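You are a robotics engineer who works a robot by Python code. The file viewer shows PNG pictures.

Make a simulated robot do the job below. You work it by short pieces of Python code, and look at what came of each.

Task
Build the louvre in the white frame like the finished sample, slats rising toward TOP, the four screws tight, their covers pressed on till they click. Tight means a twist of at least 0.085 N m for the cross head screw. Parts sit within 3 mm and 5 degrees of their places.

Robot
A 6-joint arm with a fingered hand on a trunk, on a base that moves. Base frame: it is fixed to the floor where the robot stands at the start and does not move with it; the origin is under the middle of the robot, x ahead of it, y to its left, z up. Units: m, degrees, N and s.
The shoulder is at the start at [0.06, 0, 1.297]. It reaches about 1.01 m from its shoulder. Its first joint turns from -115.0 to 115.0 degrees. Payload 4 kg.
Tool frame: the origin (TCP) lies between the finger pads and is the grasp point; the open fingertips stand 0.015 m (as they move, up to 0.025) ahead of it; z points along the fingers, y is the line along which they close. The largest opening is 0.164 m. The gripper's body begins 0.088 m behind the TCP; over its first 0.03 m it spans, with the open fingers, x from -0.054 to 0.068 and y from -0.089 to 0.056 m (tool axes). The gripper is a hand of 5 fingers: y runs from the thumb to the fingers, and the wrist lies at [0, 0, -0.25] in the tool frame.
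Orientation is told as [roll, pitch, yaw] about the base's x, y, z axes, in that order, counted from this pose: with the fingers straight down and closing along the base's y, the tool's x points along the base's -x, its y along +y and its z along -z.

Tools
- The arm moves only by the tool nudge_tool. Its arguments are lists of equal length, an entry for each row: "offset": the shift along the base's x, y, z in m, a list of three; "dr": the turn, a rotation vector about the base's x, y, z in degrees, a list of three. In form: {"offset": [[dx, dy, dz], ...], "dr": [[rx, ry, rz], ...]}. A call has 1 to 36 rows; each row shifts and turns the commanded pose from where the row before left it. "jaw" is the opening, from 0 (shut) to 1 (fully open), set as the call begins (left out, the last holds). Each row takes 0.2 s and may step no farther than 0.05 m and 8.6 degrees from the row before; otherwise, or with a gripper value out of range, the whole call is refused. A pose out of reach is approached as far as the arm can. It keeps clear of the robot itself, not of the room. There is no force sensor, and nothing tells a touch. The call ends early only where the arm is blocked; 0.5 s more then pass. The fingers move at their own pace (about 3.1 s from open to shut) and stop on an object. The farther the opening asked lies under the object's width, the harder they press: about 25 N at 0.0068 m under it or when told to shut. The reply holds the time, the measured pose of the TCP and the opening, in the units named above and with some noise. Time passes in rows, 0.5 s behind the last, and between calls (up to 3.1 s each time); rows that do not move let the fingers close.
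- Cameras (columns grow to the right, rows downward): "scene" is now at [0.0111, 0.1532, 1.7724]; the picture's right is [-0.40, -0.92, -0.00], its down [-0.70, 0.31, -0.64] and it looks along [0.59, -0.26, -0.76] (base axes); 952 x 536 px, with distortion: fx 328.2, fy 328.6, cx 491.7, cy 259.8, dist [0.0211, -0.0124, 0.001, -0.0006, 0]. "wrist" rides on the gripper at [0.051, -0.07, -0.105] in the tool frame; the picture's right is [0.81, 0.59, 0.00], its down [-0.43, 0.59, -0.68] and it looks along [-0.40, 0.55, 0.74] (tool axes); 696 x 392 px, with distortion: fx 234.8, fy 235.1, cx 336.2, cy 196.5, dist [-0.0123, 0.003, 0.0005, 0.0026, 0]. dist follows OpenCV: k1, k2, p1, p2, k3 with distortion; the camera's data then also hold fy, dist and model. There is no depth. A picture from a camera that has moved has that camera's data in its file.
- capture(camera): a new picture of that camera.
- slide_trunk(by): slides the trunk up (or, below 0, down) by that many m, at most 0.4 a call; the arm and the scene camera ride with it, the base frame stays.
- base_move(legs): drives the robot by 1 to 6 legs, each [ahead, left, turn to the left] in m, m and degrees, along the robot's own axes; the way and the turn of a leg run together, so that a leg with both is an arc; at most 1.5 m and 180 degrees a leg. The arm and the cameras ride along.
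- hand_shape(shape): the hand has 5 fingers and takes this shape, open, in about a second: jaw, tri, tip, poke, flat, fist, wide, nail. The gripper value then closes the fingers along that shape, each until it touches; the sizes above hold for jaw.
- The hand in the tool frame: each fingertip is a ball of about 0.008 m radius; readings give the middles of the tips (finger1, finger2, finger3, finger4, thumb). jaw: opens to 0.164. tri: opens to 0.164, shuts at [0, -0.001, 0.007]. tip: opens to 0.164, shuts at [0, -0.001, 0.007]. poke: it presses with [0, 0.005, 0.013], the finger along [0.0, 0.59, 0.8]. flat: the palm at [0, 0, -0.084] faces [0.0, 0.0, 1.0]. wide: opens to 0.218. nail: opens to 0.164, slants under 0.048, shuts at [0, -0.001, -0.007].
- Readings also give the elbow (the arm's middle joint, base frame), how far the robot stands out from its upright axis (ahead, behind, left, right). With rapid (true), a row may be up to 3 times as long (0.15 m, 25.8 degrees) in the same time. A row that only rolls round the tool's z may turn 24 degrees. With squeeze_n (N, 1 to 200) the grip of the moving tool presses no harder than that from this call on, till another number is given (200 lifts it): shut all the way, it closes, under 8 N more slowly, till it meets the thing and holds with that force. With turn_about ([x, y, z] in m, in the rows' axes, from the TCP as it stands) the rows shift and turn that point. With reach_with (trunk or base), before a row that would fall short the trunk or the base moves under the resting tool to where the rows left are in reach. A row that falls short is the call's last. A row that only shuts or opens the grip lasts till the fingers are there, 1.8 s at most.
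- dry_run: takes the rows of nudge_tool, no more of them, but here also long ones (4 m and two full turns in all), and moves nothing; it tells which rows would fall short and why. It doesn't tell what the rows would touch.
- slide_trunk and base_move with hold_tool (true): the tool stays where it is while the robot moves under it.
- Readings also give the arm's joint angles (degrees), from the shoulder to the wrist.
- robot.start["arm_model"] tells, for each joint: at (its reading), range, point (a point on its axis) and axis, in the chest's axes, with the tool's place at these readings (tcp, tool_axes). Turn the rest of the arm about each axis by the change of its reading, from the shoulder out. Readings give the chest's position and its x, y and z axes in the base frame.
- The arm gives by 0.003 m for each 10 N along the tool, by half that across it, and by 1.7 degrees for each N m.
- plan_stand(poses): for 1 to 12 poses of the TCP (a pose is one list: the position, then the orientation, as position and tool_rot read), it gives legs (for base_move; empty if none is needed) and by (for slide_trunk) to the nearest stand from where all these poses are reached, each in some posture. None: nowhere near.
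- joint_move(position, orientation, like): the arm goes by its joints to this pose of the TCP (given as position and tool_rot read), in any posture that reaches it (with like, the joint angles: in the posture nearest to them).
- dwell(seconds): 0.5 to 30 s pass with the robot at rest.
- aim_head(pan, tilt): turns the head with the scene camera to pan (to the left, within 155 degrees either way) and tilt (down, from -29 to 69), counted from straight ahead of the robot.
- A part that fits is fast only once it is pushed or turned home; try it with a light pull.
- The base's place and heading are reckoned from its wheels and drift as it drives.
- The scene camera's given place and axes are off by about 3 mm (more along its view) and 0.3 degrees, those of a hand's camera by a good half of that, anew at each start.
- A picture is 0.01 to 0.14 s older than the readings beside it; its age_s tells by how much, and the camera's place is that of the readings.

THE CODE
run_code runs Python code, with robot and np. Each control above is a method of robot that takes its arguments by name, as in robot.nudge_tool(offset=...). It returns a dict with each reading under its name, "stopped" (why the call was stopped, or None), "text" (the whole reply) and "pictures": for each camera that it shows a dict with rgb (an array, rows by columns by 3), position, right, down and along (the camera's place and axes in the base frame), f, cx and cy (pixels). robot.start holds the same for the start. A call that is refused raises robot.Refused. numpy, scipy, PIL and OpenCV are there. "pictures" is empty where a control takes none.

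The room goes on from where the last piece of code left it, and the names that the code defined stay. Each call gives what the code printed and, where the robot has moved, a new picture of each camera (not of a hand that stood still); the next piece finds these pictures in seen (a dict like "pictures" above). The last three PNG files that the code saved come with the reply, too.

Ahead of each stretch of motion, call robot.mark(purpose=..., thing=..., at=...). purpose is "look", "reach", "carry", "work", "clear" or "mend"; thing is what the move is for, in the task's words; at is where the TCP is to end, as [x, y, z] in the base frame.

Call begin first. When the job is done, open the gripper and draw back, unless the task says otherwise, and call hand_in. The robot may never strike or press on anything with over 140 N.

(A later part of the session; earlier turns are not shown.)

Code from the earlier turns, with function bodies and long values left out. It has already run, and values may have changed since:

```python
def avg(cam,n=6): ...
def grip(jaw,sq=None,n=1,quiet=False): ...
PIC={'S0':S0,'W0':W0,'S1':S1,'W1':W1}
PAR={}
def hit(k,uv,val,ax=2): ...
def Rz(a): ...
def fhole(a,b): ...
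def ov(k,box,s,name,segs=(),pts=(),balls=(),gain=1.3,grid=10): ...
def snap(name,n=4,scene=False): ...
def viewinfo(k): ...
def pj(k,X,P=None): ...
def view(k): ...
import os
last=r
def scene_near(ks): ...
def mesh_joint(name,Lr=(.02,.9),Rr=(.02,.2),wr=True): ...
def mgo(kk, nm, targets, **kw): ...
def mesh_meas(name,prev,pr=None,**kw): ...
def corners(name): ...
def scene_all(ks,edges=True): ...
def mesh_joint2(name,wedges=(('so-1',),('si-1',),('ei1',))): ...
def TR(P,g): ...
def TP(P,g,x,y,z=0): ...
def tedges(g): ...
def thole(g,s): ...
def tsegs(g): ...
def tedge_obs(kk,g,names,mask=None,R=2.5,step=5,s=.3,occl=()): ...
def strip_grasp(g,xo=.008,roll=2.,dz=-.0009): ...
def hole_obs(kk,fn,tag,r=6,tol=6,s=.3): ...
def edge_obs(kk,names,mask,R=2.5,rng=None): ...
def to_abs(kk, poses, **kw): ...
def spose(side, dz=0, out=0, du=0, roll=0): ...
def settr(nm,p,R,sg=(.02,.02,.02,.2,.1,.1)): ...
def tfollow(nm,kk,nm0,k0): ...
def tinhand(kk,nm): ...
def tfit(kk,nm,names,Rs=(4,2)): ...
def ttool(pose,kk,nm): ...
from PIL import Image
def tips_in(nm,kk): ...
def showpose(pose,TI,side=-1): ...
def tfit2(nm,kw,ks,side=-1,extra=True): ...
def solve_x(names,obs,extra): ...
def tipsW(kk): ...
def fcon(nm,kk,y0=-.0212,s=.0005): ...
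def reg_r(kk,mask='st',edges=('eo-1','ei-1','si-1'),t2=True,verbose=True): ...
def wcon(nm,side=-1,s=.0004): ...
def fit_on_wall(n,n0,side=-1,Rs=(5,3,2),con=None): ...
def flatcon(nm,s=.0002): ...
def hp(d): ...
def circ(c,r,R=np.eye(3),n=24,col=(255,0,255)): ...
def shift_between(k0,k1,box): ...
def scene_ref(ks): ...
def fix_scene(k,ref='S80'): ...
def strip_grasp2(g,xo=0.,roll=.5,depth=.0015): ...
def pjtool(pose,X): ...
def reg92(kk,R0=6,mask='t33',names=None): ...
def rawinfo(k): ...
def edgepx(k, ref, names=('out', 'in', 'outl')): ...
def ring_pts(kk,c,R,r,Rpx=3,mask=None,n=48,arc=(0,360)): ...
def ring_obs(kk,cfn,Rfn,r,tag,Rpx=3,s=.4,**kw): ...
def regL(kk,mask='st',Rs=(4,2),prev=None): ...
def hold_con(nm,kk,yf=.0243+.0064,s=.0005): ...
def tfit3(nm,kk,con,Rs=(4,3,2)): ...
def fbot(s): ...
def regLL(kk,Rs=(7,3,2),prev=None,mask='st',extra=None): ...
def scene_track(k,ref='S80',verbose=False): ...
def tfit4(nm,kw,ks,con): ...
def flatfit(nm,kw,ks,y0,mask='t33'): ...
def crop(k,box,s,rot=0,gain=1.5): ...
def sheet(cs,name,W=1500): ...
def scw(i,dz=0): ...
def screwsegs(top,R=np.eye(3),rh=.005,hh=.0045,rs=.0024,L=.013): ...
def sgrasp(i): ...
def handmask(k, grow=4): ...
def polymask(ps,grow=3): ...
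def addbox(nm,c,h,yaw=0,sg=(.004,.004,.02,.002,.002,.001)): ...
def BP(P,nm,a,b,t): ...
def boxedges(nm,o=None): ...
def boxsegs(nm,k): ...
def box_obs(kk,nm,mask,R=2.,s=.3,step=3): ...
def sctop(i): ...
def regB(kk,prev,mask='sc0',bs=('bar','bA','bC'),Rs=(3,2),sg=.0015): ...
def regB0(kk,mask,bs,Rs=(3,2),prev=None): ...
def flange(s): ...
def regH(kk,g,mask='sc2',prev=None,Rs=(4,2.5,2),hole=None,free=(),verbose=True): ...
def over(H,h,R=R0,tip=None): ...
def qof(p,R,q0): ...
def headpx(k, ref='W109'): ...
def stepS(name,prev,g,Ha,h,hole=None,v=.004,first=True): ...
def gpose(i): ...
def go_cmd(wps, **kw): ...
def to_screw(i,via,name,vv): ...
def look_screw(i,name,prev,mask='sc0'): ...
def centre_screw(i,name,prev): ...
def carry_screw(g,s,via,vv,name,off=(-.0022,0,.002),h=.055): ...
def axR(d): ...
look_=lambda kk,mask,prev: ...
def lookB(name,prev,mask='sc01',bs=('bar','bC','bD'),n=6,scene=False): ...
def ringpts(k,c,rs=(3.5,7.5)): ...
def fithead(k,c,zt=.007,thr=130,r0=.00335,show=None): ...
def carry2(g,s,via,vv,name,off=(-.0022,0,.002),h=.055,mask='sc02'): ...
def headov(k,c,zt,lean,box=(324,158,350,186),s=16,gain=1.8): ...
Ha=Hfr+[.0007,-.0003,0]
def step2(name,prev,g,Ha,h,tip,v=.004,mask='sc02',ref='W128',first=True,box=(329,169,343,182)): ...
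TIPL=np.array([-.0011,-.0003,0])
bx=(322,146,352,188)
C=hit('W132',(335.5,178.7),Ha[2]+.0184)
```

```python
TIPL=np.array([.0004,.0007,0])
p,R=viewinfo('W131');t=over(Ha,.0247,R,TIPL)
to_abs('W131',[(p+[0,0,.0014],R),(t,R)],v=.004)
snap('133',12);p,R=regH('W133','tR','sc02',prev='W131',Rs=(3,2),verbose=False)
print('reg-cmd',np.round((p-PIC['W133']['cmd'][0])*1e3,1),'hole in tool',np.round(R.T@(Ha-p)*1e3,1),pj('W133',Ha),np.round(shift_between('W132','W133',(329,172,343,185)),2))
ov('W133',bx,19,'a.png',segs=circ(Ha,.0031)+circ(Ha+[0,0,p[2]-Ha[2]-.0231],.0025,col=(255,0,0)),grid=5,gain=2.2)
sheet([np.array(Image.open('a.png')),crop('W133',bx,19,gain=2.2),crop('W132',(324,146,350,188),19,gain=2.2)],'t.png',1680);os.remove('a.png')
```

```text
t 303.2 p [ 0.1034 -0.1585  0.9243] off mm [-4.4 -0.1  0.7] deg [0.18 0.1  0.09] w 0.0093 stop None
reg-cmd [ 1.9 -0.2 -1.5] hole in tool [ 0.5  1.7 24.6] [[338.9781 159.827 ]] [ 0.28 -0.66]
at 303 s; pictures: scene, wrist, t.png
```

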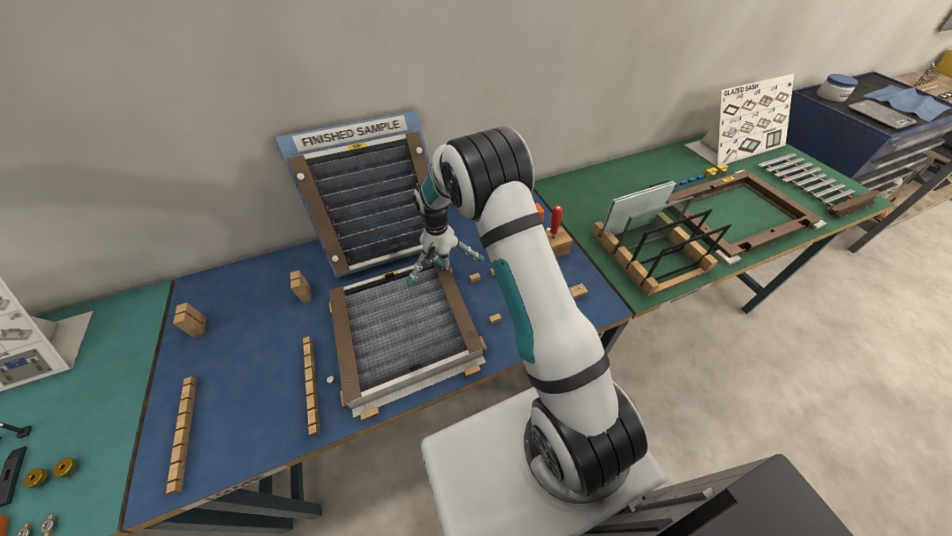

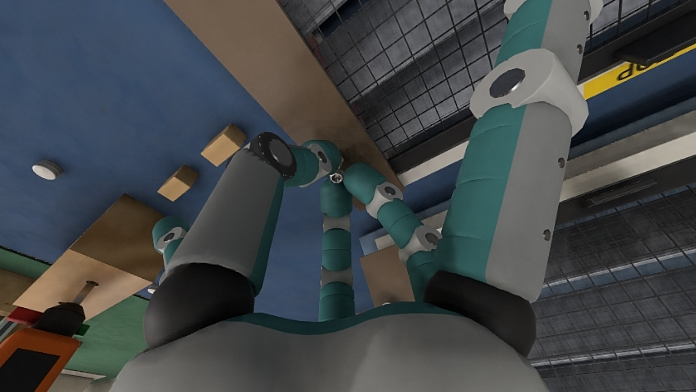

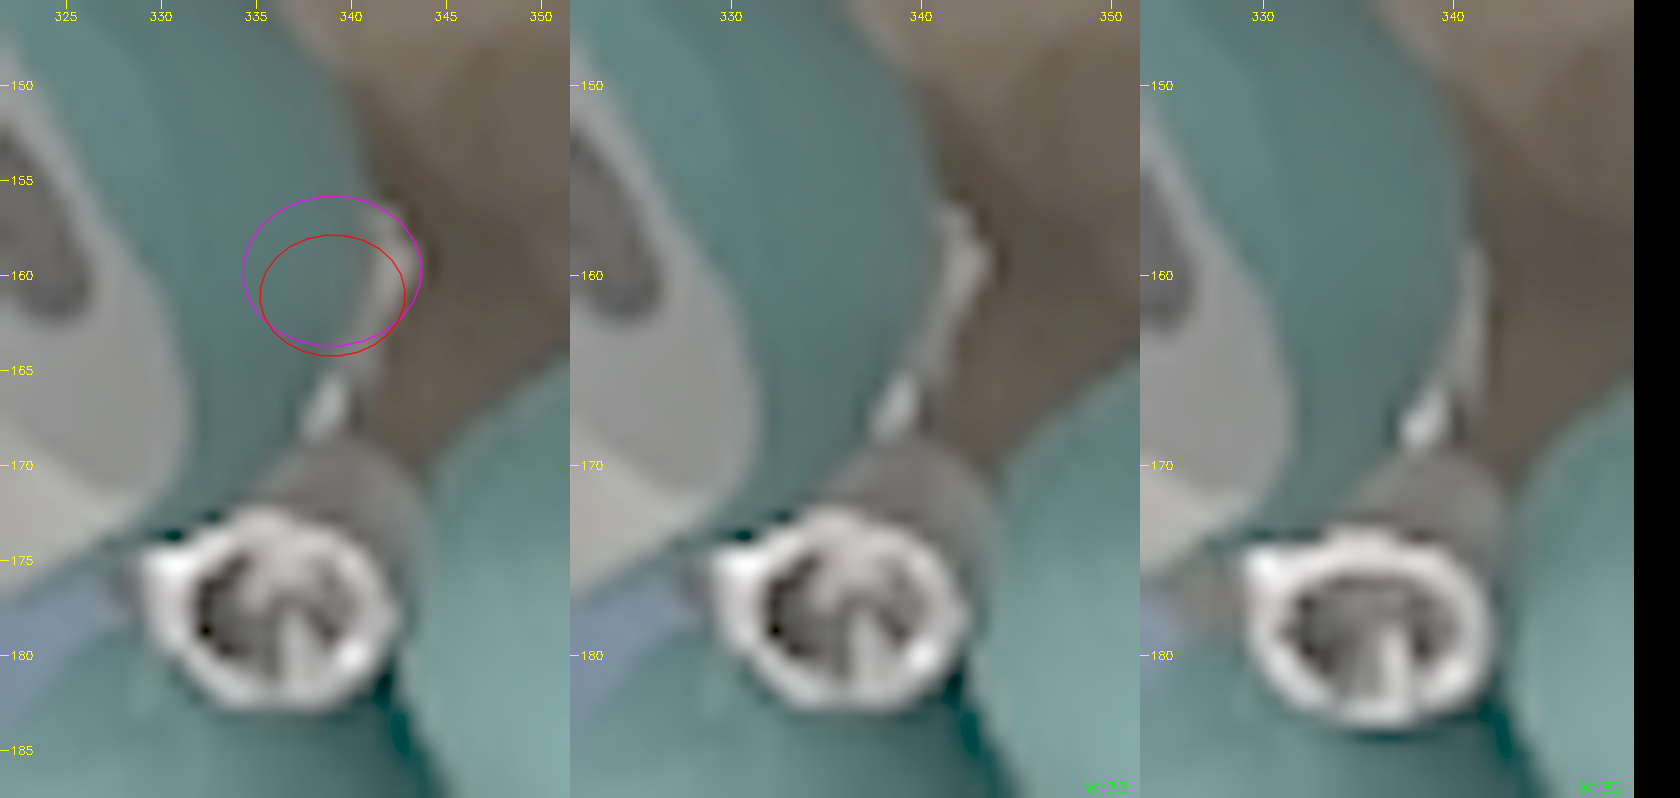

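```python
TIPL=np.array([.0005,.0012,0])
step2('134','133','tR',Ha,.0218,TIPL,v=.004,ref='W133',first=False,box=(329,171,343,184))
ov('W134',bx,19,'a.png',segs=circ(Ha,.0031),grid=5,gain=2.2)
sheet([np.array(Image.open('a.png')),crop('W134',bx,19,gain=2.2),crop('W133',(324,146,350,188),19,gain=2.2)],'t.png',1680);os.remove('a.png')
```

```text
t 303.7 p [ 0.1051 -0.1576  0.9218] off mm [-2.1  0.9  1.1] deg [-0.09  0.31  0.3 ] w 0.0092 stop None
W134 reg-cmd [ 1.5  0.1 -1. ] hole in tool [ 0.2  1.4 22.4] head px [0.08 0.06] 0.0092 [('ttRin', 14), ('ttRout', 14), ('@eo1', 14), ('@ei1', 10)]
at 304 s; pictures: scene, wrist, t.png
```

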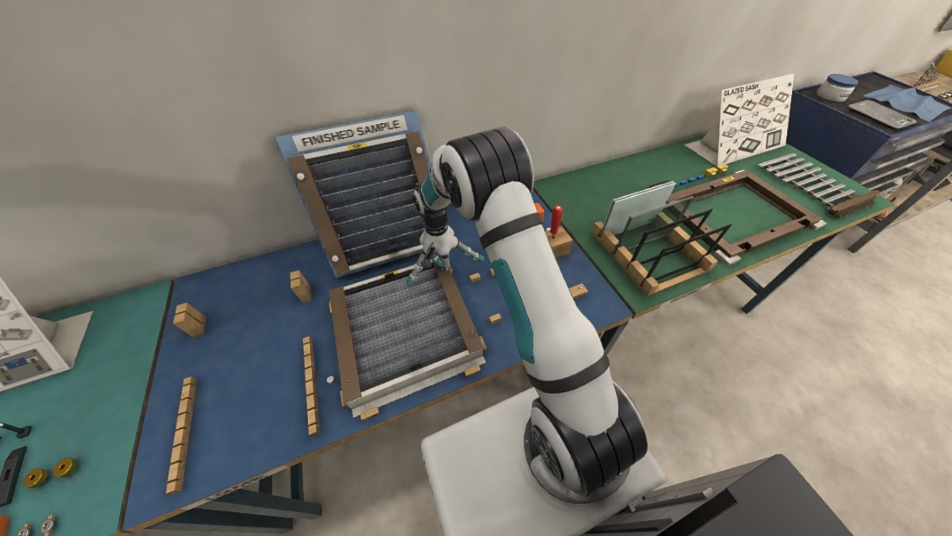

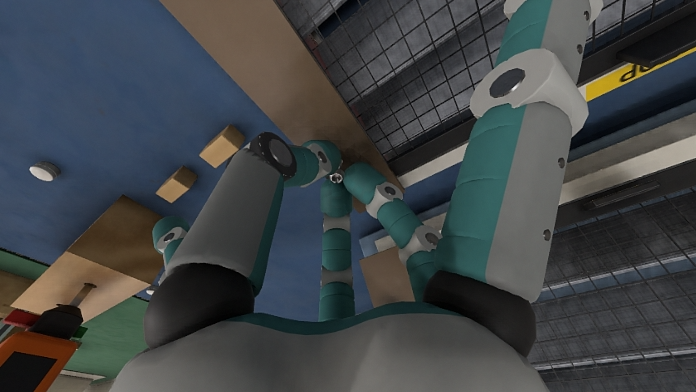

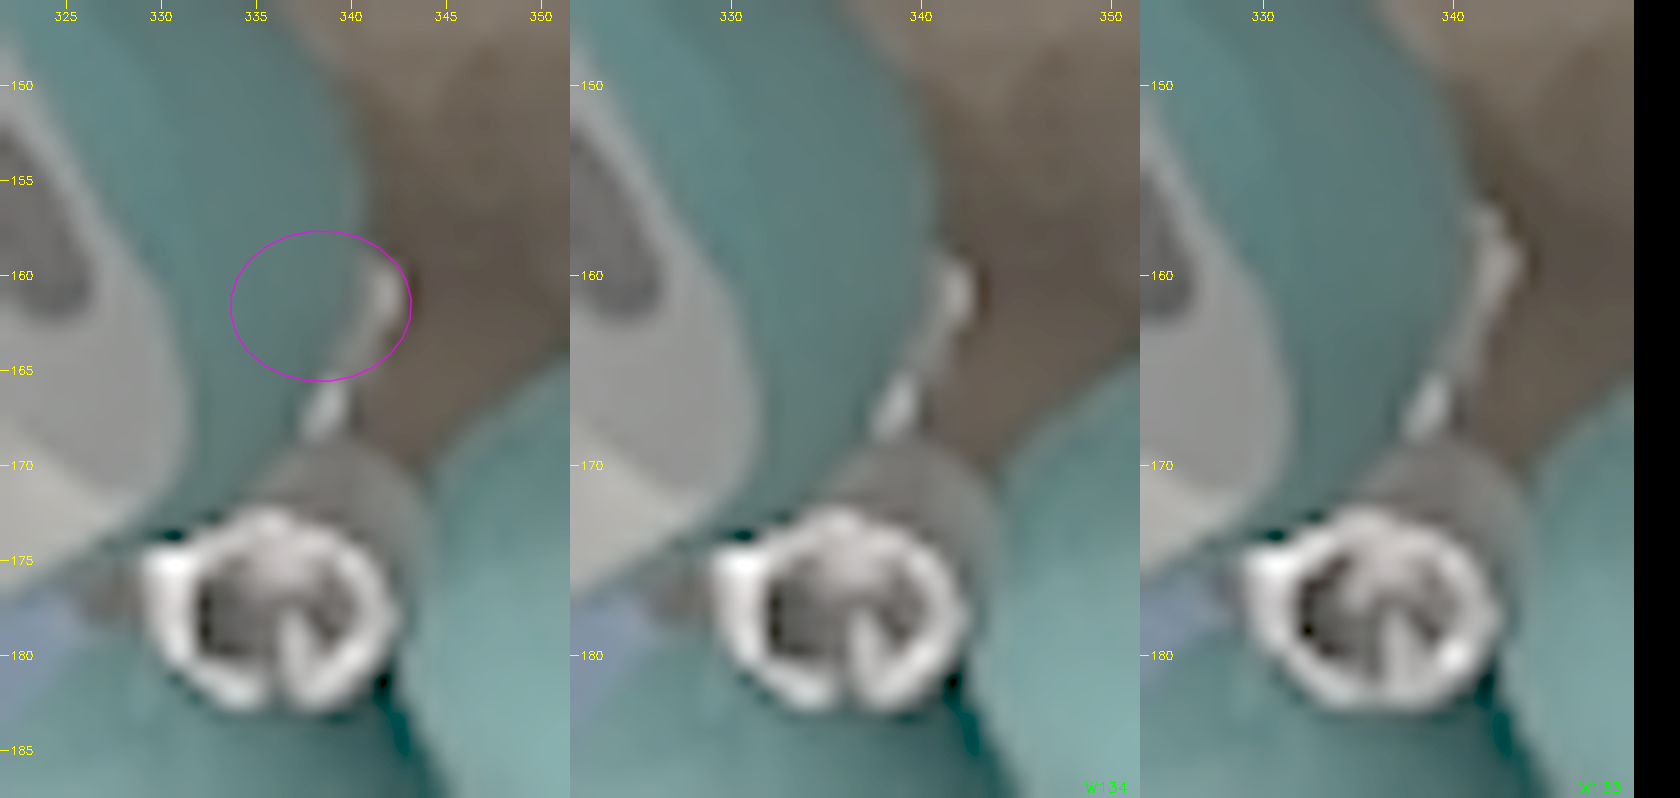

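```python
step2('135','134','tR',Ha,.0193,np.array([-.0008,.0005,0]),v=.003,ref='W133',first=False,box=(329,171,343,184))
ov('W135',bx,19,'a.png',segs=circ(Ha,.0031),grid=5,gain=2.2)
sheet([np.array(Image.open('a.png')),crop('W135',bx,19,gain=2.2),crop('W134',(324,146,350,188),19,gain=2.2)],'t.png',1680);os.remove('a.png')
```

```text
t 304.4 p [ 0.1059 -0.1568  0.9187] off mm [-2.   0.4  0.5] deg [-0.01  0.31  0.29] w 0.0096 stop None
W135 reg-cmd [ 1.2  0.8 -0.4] hole in tool [-1.6  0.7 19.9] head px [0.09 0.9 ] 0.0096 [('ttRin', 14), ('ttRout', 14), ('@eo1', 14), ('@ei1', 12)]
at 304 s; pictures: scene, wrist, t.png
```

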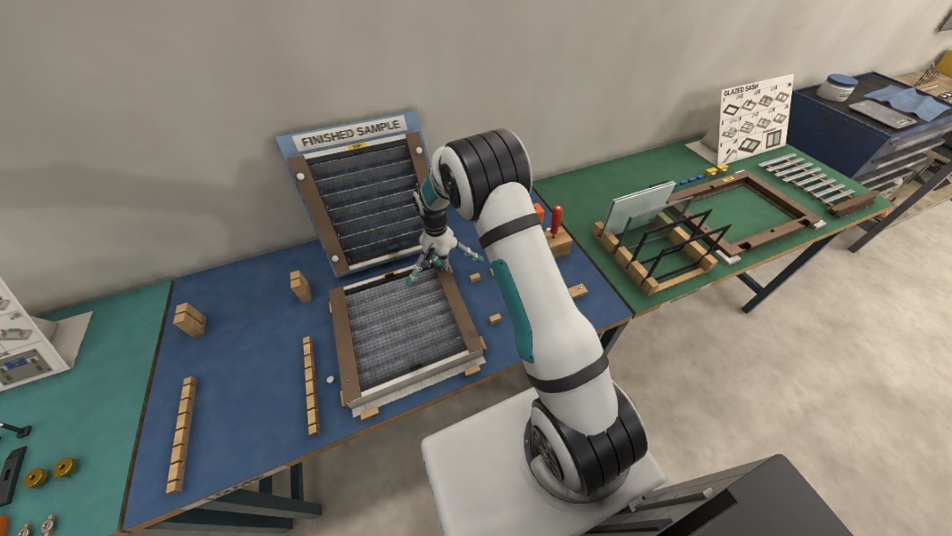

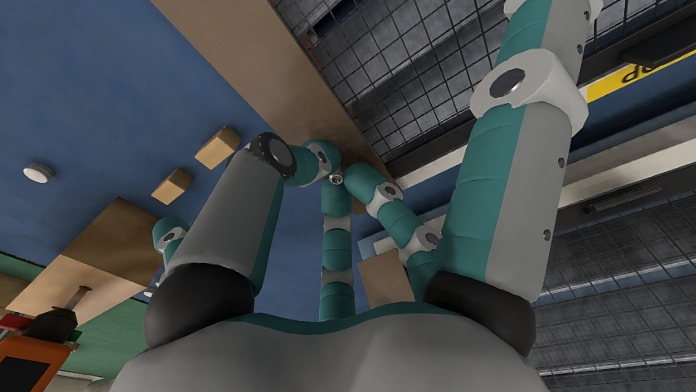

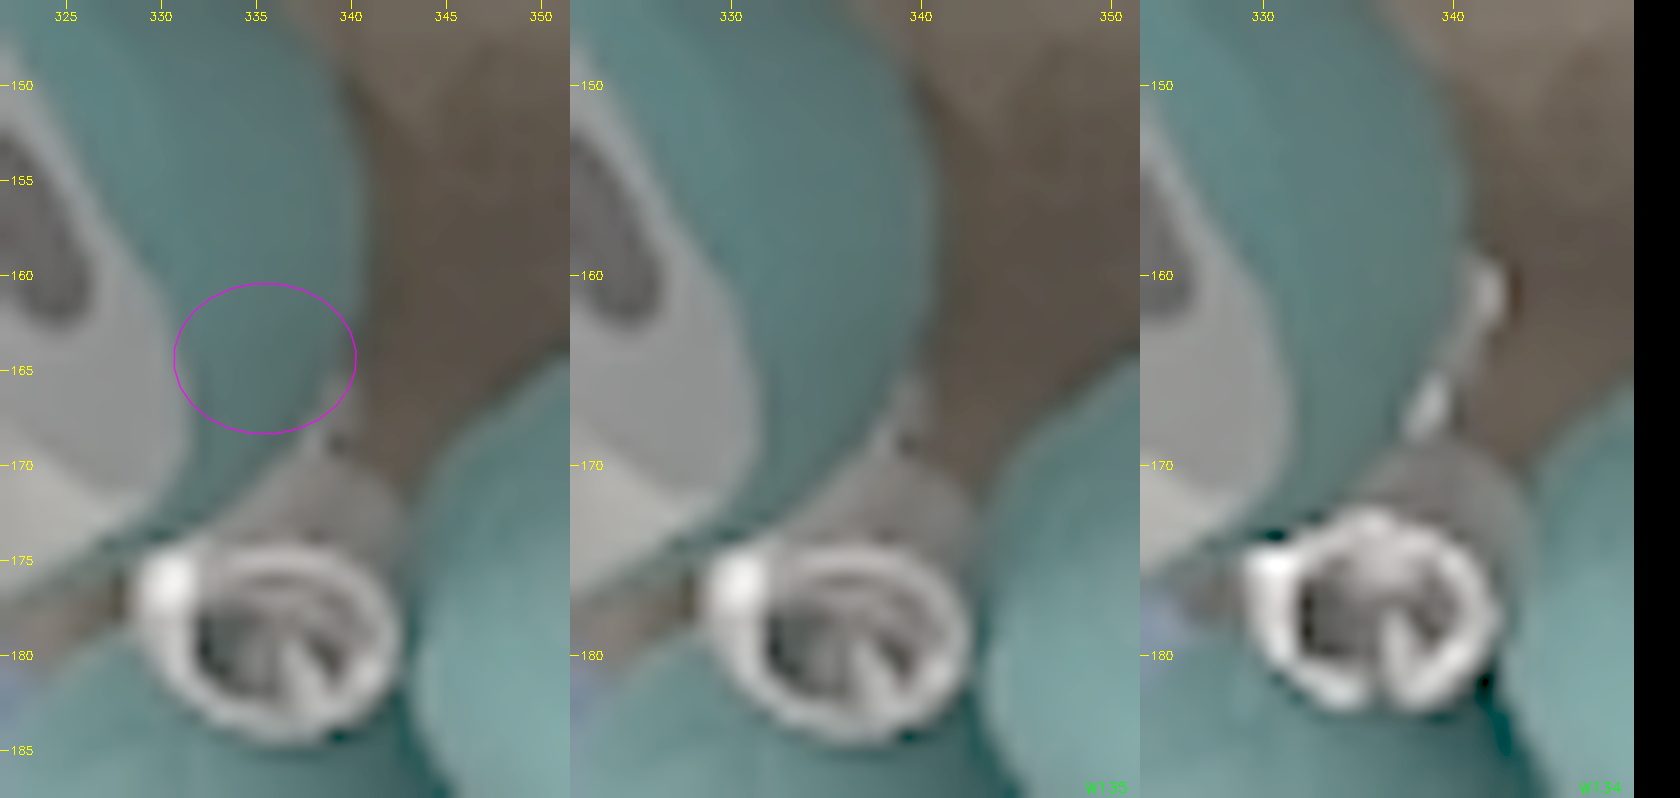

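```python
Fh=fhole(1,-1)(PAR) if callable(fhole(1,-1)) else fhole(1,-1);print(np.round((Fh-Ha)*1e3,2))
p,R=viewinfo('W135')
to_abs('W135',[(p+[0,0,.0009],R),(p+[.0001,-.0017,.0009],R),(p+[.0001,-.0017,-.001],R)],v=.003)
snap('136',12);p,R=regH('W136','tR','sc02',prev='W135',Rs=(3,2),verbose=False)
print('reg-cmd',np.round((p-PIC['W136']['cmd'][0])*1e3,1),'hole in tool',np.round(R.T@(Ha-p)*1e3,1),pj('W136',Ha),np.round(shift_between('W135','W136',(329,173,343,186)),2),last['gripper_width'])
ov('W136',bx,19,'a.png',segs=circ(Ha,.0031),grid=5,gain=2.2)
sheet([np.array(Image.open('a.png')),crop('W136',bx,19,gain=2.2),crop('W135',(324,146,350,188),19,gain=2.2)],'t.png',1680);os.remove('a.png')
```

```text
[-0.4  -0.47 -3.97]
t 305.3 p [ 0.1065 -0.1581  0.9173] off mm [-1.3  0.  -0.5] deg [-0.15  0.45  0.19] w 0.0097 stop None
reg-cmd [ 0.8 -0.2 -0.7] hole in tool [ 1.1  0.9 18.5] [[339.0758 163.901 ]] [-0.34  1.18] 0.0097
at 305 s; pictures: scene, wrist, t.png
```

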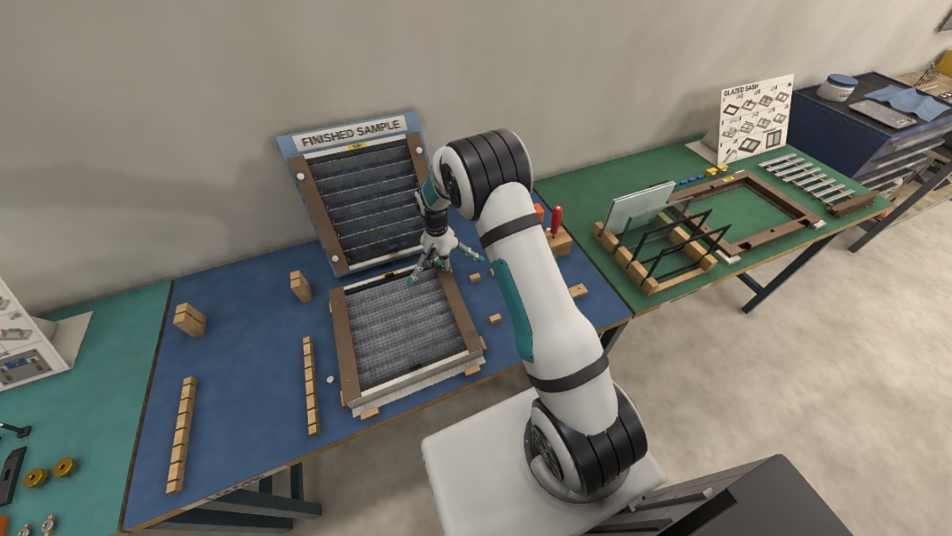

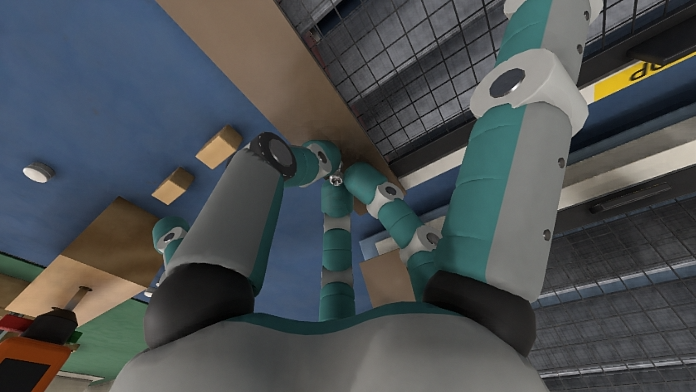

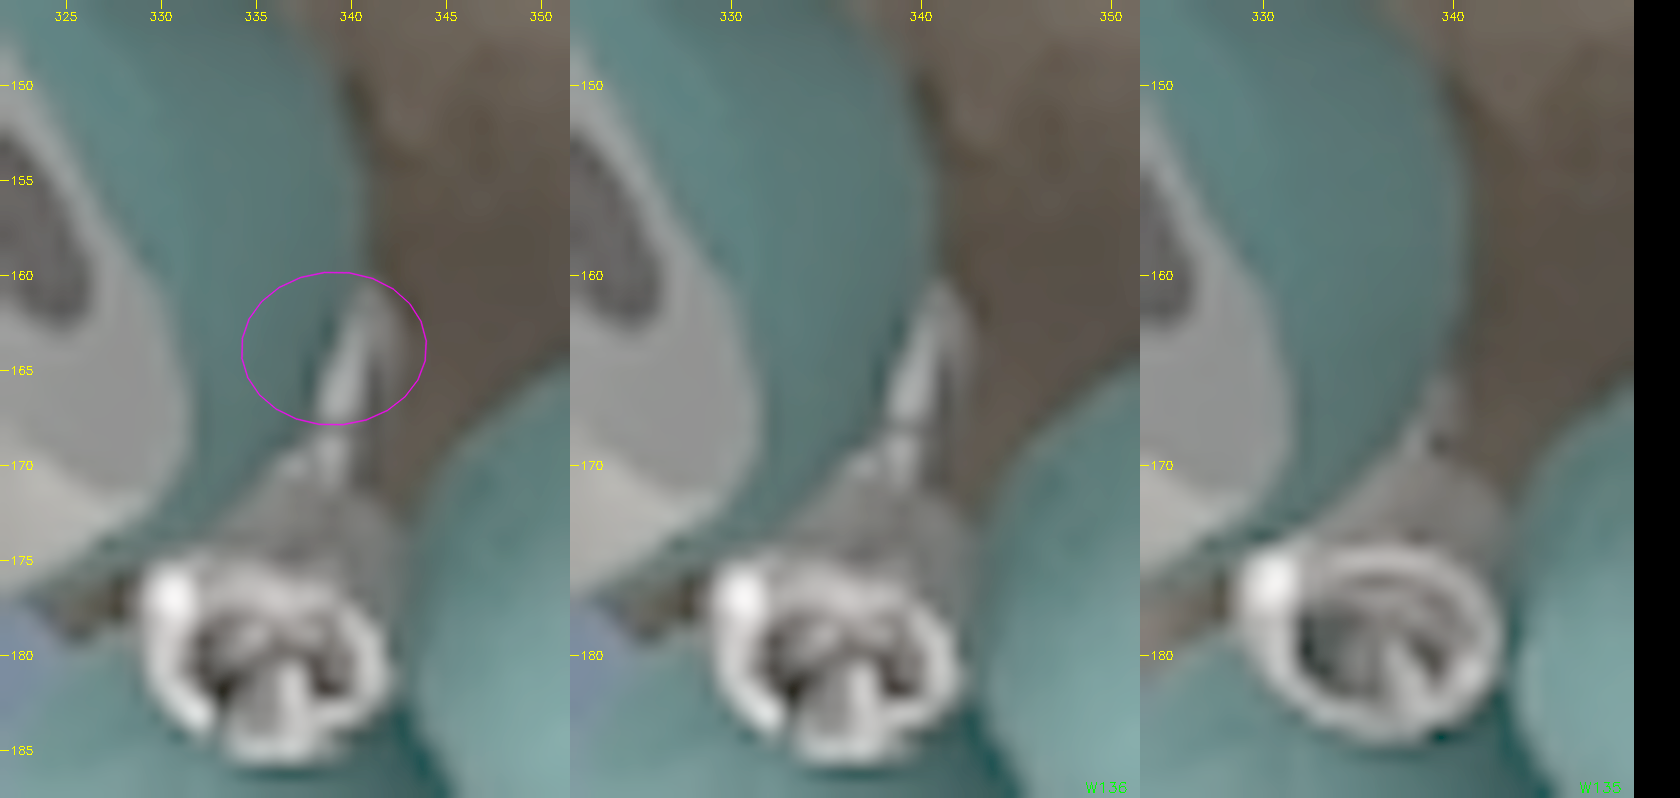

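```python
H0=thole('tR',-1)(PAR)
cs=[]
for k in('W111','W112','W113','W114'):
    p,R=viewinfo(k);print(k,np.round(R.T@(H0-p)*1e3,1))
    ov(k,(322,150,352,190),13,'a.png',segs=circ(H0,.0031)+circ(H0+[0,0,.012],.00325,col=(0,255,0))+circ(H0+[0,0,.0158],.00325,col=(0,160,255)),grid=5,gain=2.);cs.append(np.array(Image.open('a.png')))
PIC['S136']=avg('scene',24)
try: scene_track('S136')
except Exception as e: print(e)
uv=pj('S136',H0)[0];print(uv);x,y=int(uv[0]),int(uv[1])
ov('S136',(x-10,y-12,x+10,y+8),26,'a.png',segs=circ(H0,.0031)+circ(H0+[0,0,.012],.00325,col=(0,255,0))+circ(H0+[0,0,.0158],.00325,col=(0,160,255)),grid=5,gain=1.3);cs.append(np.array(Image.open('a.png')))
cs+= [crop('S136',(x-10,y-12,x+10,y+8),26,gain=1.3),crop('S102',(x-10,y-12,x+10,y+8),26,gain=1.3)]
sheet(cs,'t.png',1680);os.remove('a.png')
```

```text
W111 [ 0.2  0.3 28. ]
W112 [ 0.9  0.9 23.8]
W113 [ 0.9  0.3 18.4]
W114 [ 0.4  0.6 23.7]
S136 12 patches, rms 0.035
[470.6788 333.0198]
at 305 s; pictures: t.png
```

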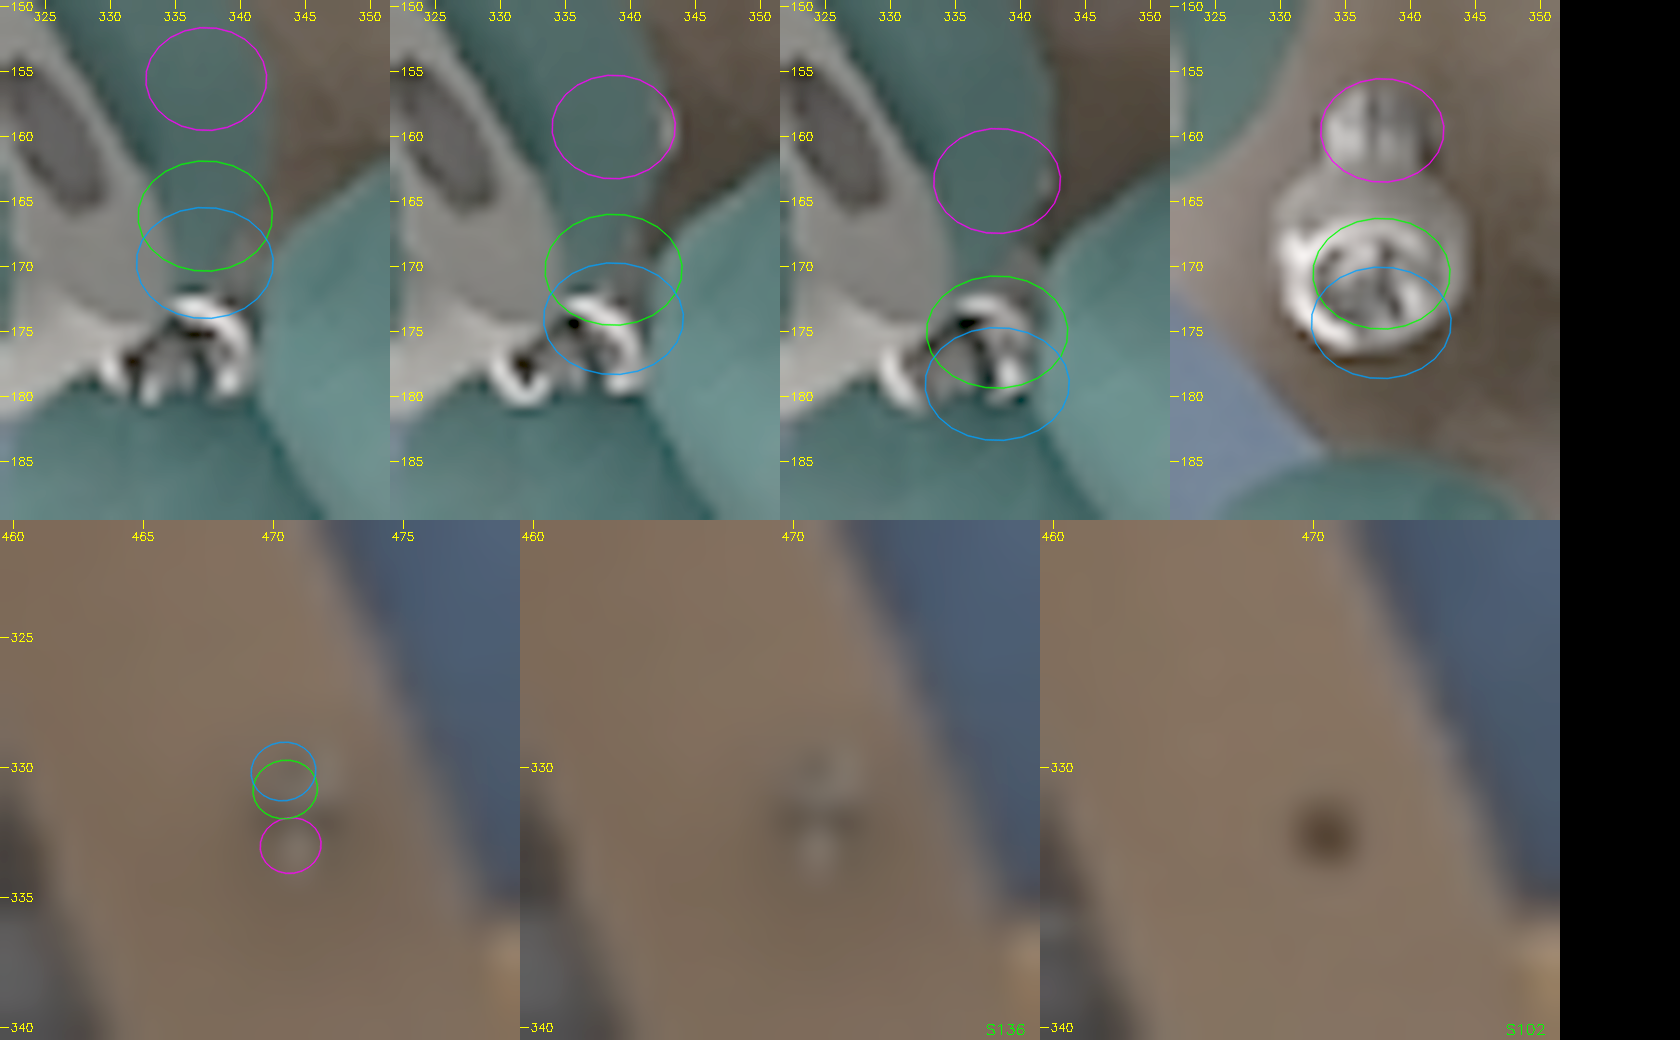

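```python
ex=np.array([.59,.81,0]);ey=np.array([.81,-.59,0])
def chk(name,prev,g,Ha,mask='sc02',bx=(322,146,352,188),others=()):
    kk='W'+name;snap(name,12);p,R=regH(kk,g,mask,prev='W'+prev,Rs=(3,2),verbose=False)
    print(kk,'reg-cmd',np.round((p-PIC[kk]['cmd'][0])*1e3,1),'hole in tool',np.round(R.T@(Ha-p)*1e3,1),np.round(pj(kk,Ha)[0],1),'head shift',np.round(shift_between('W'+prev,kk,(329,172,343,186)),2),last['gripper_width'])
    ov(kk,bx,17,'a.png',segs=circ(Ha,.0031),grid=5,gain=2.2)
    sheet([np.array(Image.open('a.png')),crop(kk,bx,17,gain=2.2),crop('W'+prev,bx,17,gain=2.2)],'t.png',1680);os.remove('a.png');return p,R
p,R=viewinfo('W136');a=p+.0027*ex-.0005*ey
to_abs('W136',[(a,R),(a+[0,0,.0024],R)],v=.003)
p,R=chk('137','136','tR',Ha)
```

```text
t 305.9 p [ 0.1072 -0.1579  0.9184] off mm [-1.4 -1.2 -1.5] deg [-0.25  0.48  0.32] w 0.0096 stop None
W137 reg-cmd [ 1.5 -0.4 -1.7] hole in tool [-1.2 -0.9 20. ] [334.5 162.4] head shift [0.77 0.31] 0.0096
at 306 s; pictures: scene, wrist, t.png
```

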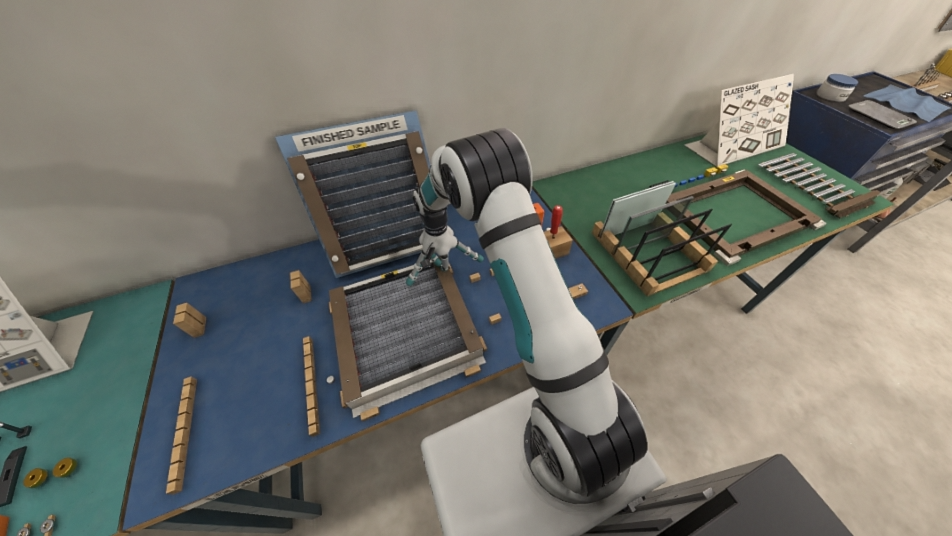

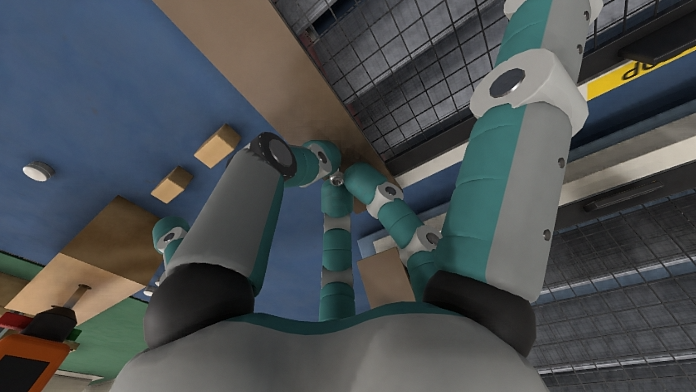

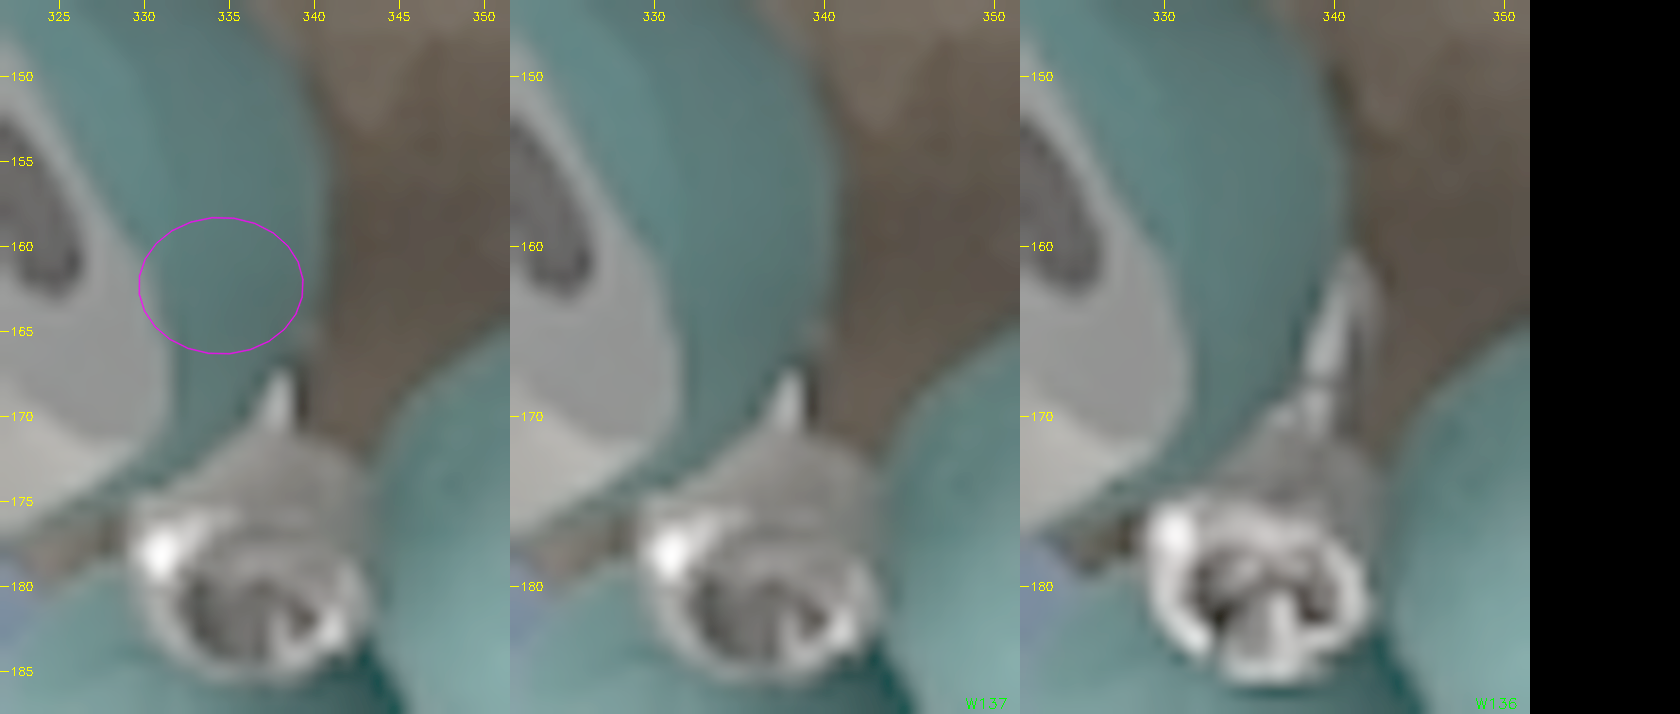

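```python
p,R=viewinfo('W137');a=p-.0016*ex-.0006*ey
to_abs('W137',[(a,R)],v=.003)
p,R=chk('138','137','tR',Ha)
```

```text
t 306.4 p [ 0.1065 -0.1584  0.918 ] off mm [-1.3 -0.6 -0.9] deg [-0.12  0.47 -0.08] w 0.0096 stop None
W138 reg-cmd [ 2.7 -0.2 -1.9] hole in tool [-0.4 -0.7 19.8] [335.7 162.2] head shift [-0.28  0.  ] 0.0096
at 306 s; pictures: scene, wrist, t.png
```

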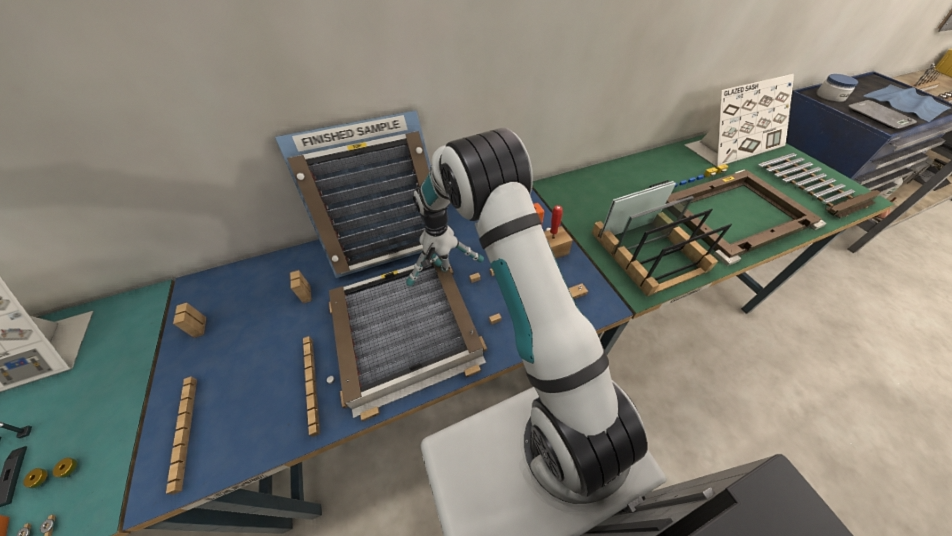

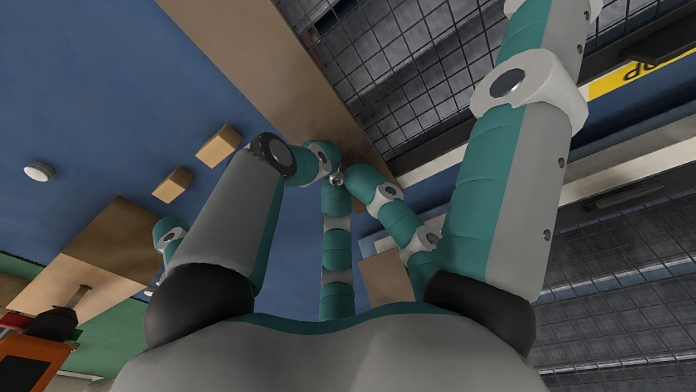

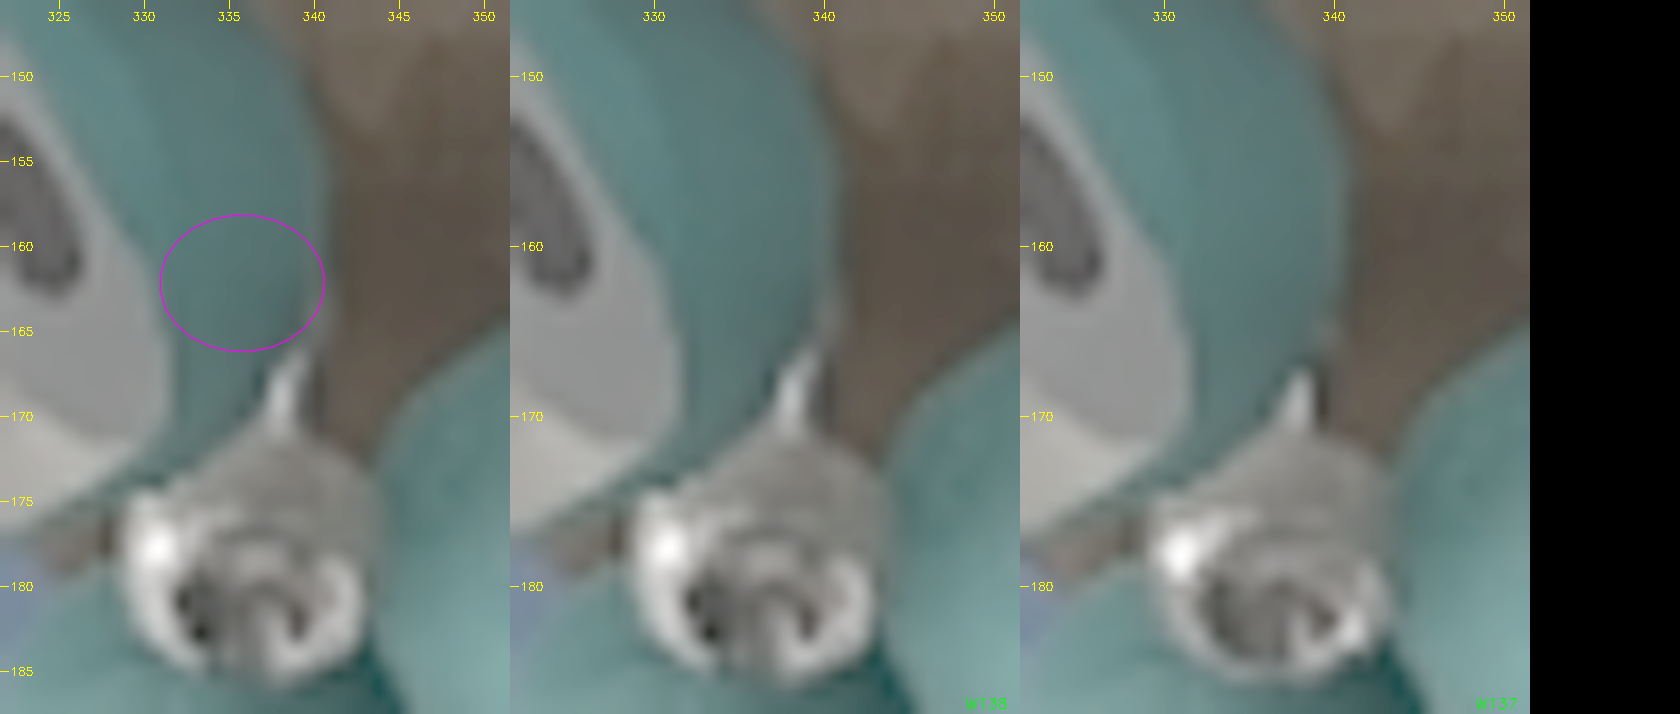

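```python
p,R=viewinfo('W138');a=p-.0012*ex-.0005*ey+[0,0,.0003]
to_abs('W138',[(a,R)],v=.003)
p,R=chk('139','138','tR',Ha)
```

```text
t 306.9 p [ 0.1063 -0.1581  0.9192] off mm [-1.5  0.2  0.2] deg [0.21 0.4  0.04] w 0.0089 stop None
W139 reg-cmd [ 2.5  0.1 -1.8] hole in tool [-0.1  0.7 20.2] [337.3 163.1] head shift [0.07 0.15] 0.0089
at 307 s; pictures: scene, wrist, t.png
```

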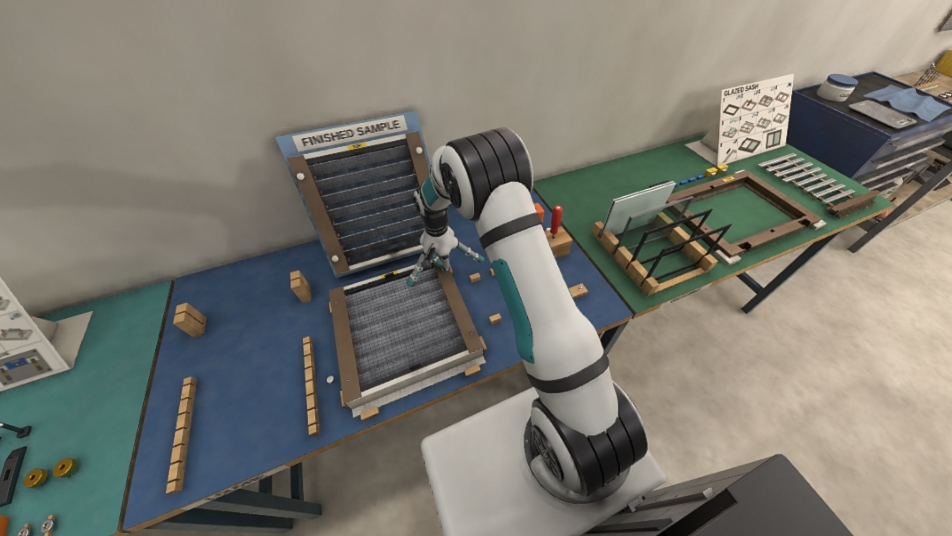

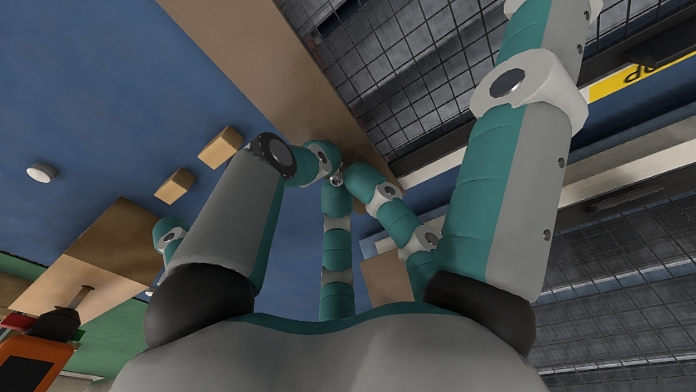

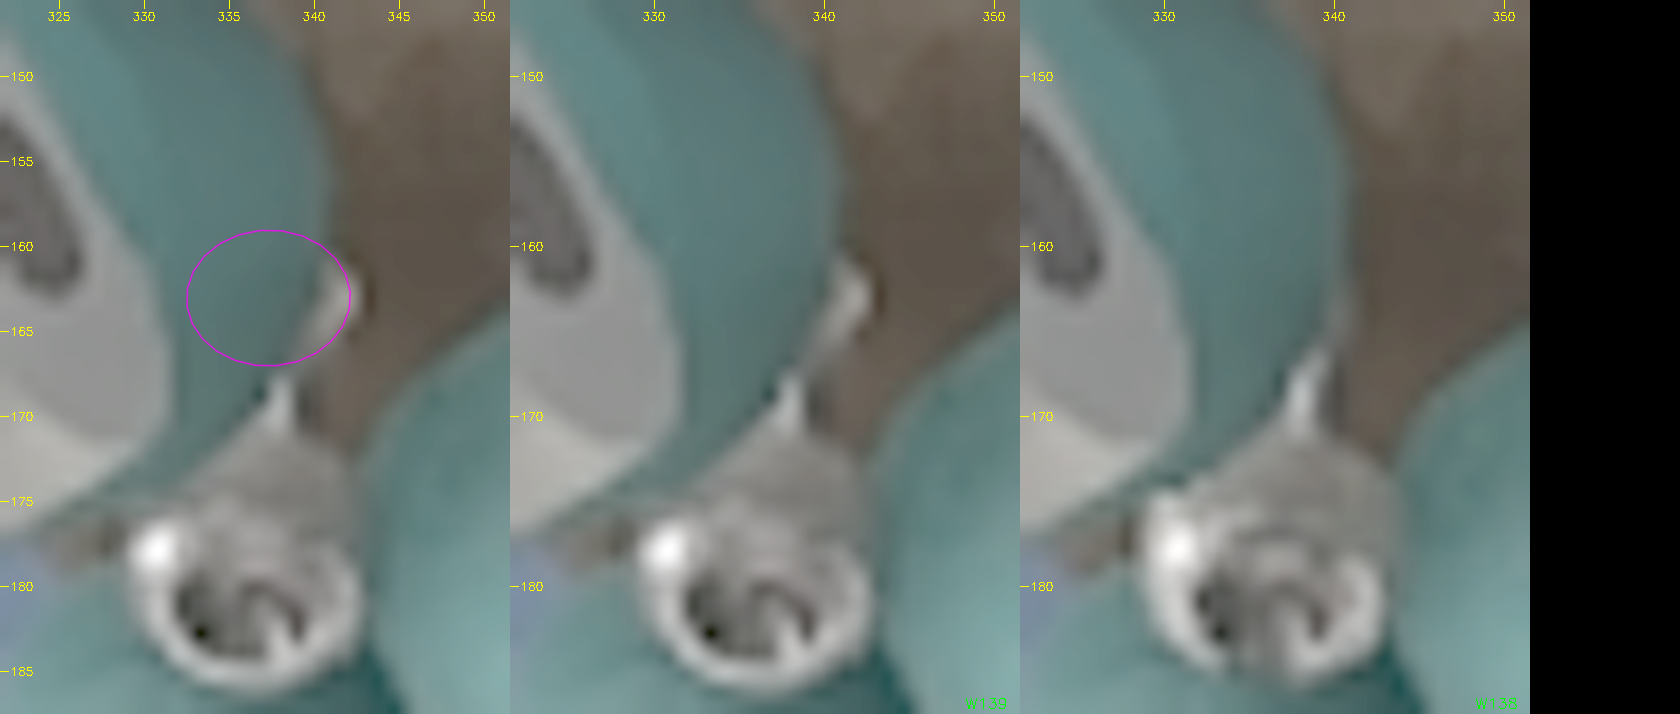

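```python
p,R=viewinfo('W139');a=p+[0,0,-.0019]
to_abs('W139',[(a,R)],v=.003)
grip(.076,10,3)
p,R=chk('140','139','tR',Ha)
for z in(.012,.013,.0158): print(z,np.round(pj('W140',Ha+[-.0004,-.0005,z])[0],1))
```

```text
t 307.6 p [ 0.1048 -0.1592  0.9181] off mm [-2.8 -1.2  0.9] deg [-0.23  0.44  0.12] w 0.0087 stop None
t 308.4 p [ 0.1047 -0.1575  0.9181] err mm [-0.5  0.6 -0.9] deg [ -0.08   0.08 -89.77] w 0.0121
Traceback (most recent call last):
  File "code275", line 4, in <module>
    p,R=chk('140','139','tR',Ha)
        ~~~^^^^^^^^^^^^^^^^^^^^^
  File "code272", line 4, in chk
    print(kk,'reg-cmd',np.round((p-PIC[kk]['cmd'][0])*1e3,1),'hole in tool',np.round(R.T@(Ha-p)*1e3,1),np.round(pj(kk,Ha)[0],1),'head shift',np.round(shift_between('W'+prev,kk,(329,172,343,186)),2),last['gripper_width'])
                                                                                                                                                      ~~~~~~~~~~~~~^^^^^^^^^^^^^^^^^^^^^^^^^^^^^^^
  File "code190", line 6, in shift_between
    M=np.eye(2,3,dtype=np.float32);cc,M=cv2.findTransformECC(a,b,M,cv2.MOTION_TRANSLATION,(3,100,1e-6),None,1);return np.round(M[:,2],2)
                                        ~~~~~~~~~~~~~~~~~~~~^^^^^^^^^^^^^^^^^^^^^^^^^^^^^^^^^^^^^^^^^^^^^^^^^^
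cv2.error: OpenCV(4.12.0) /io/opencv/modules/video/src/ecc.cpp:589: error: (-7:Iterations do not converge) The algorithm stopped before its convergence. The correlation is going to be minimized. Images may be uncorrelated or non-overlapped in function 'findTransformECC'
at 308 s; pictures: scene, wrist
```

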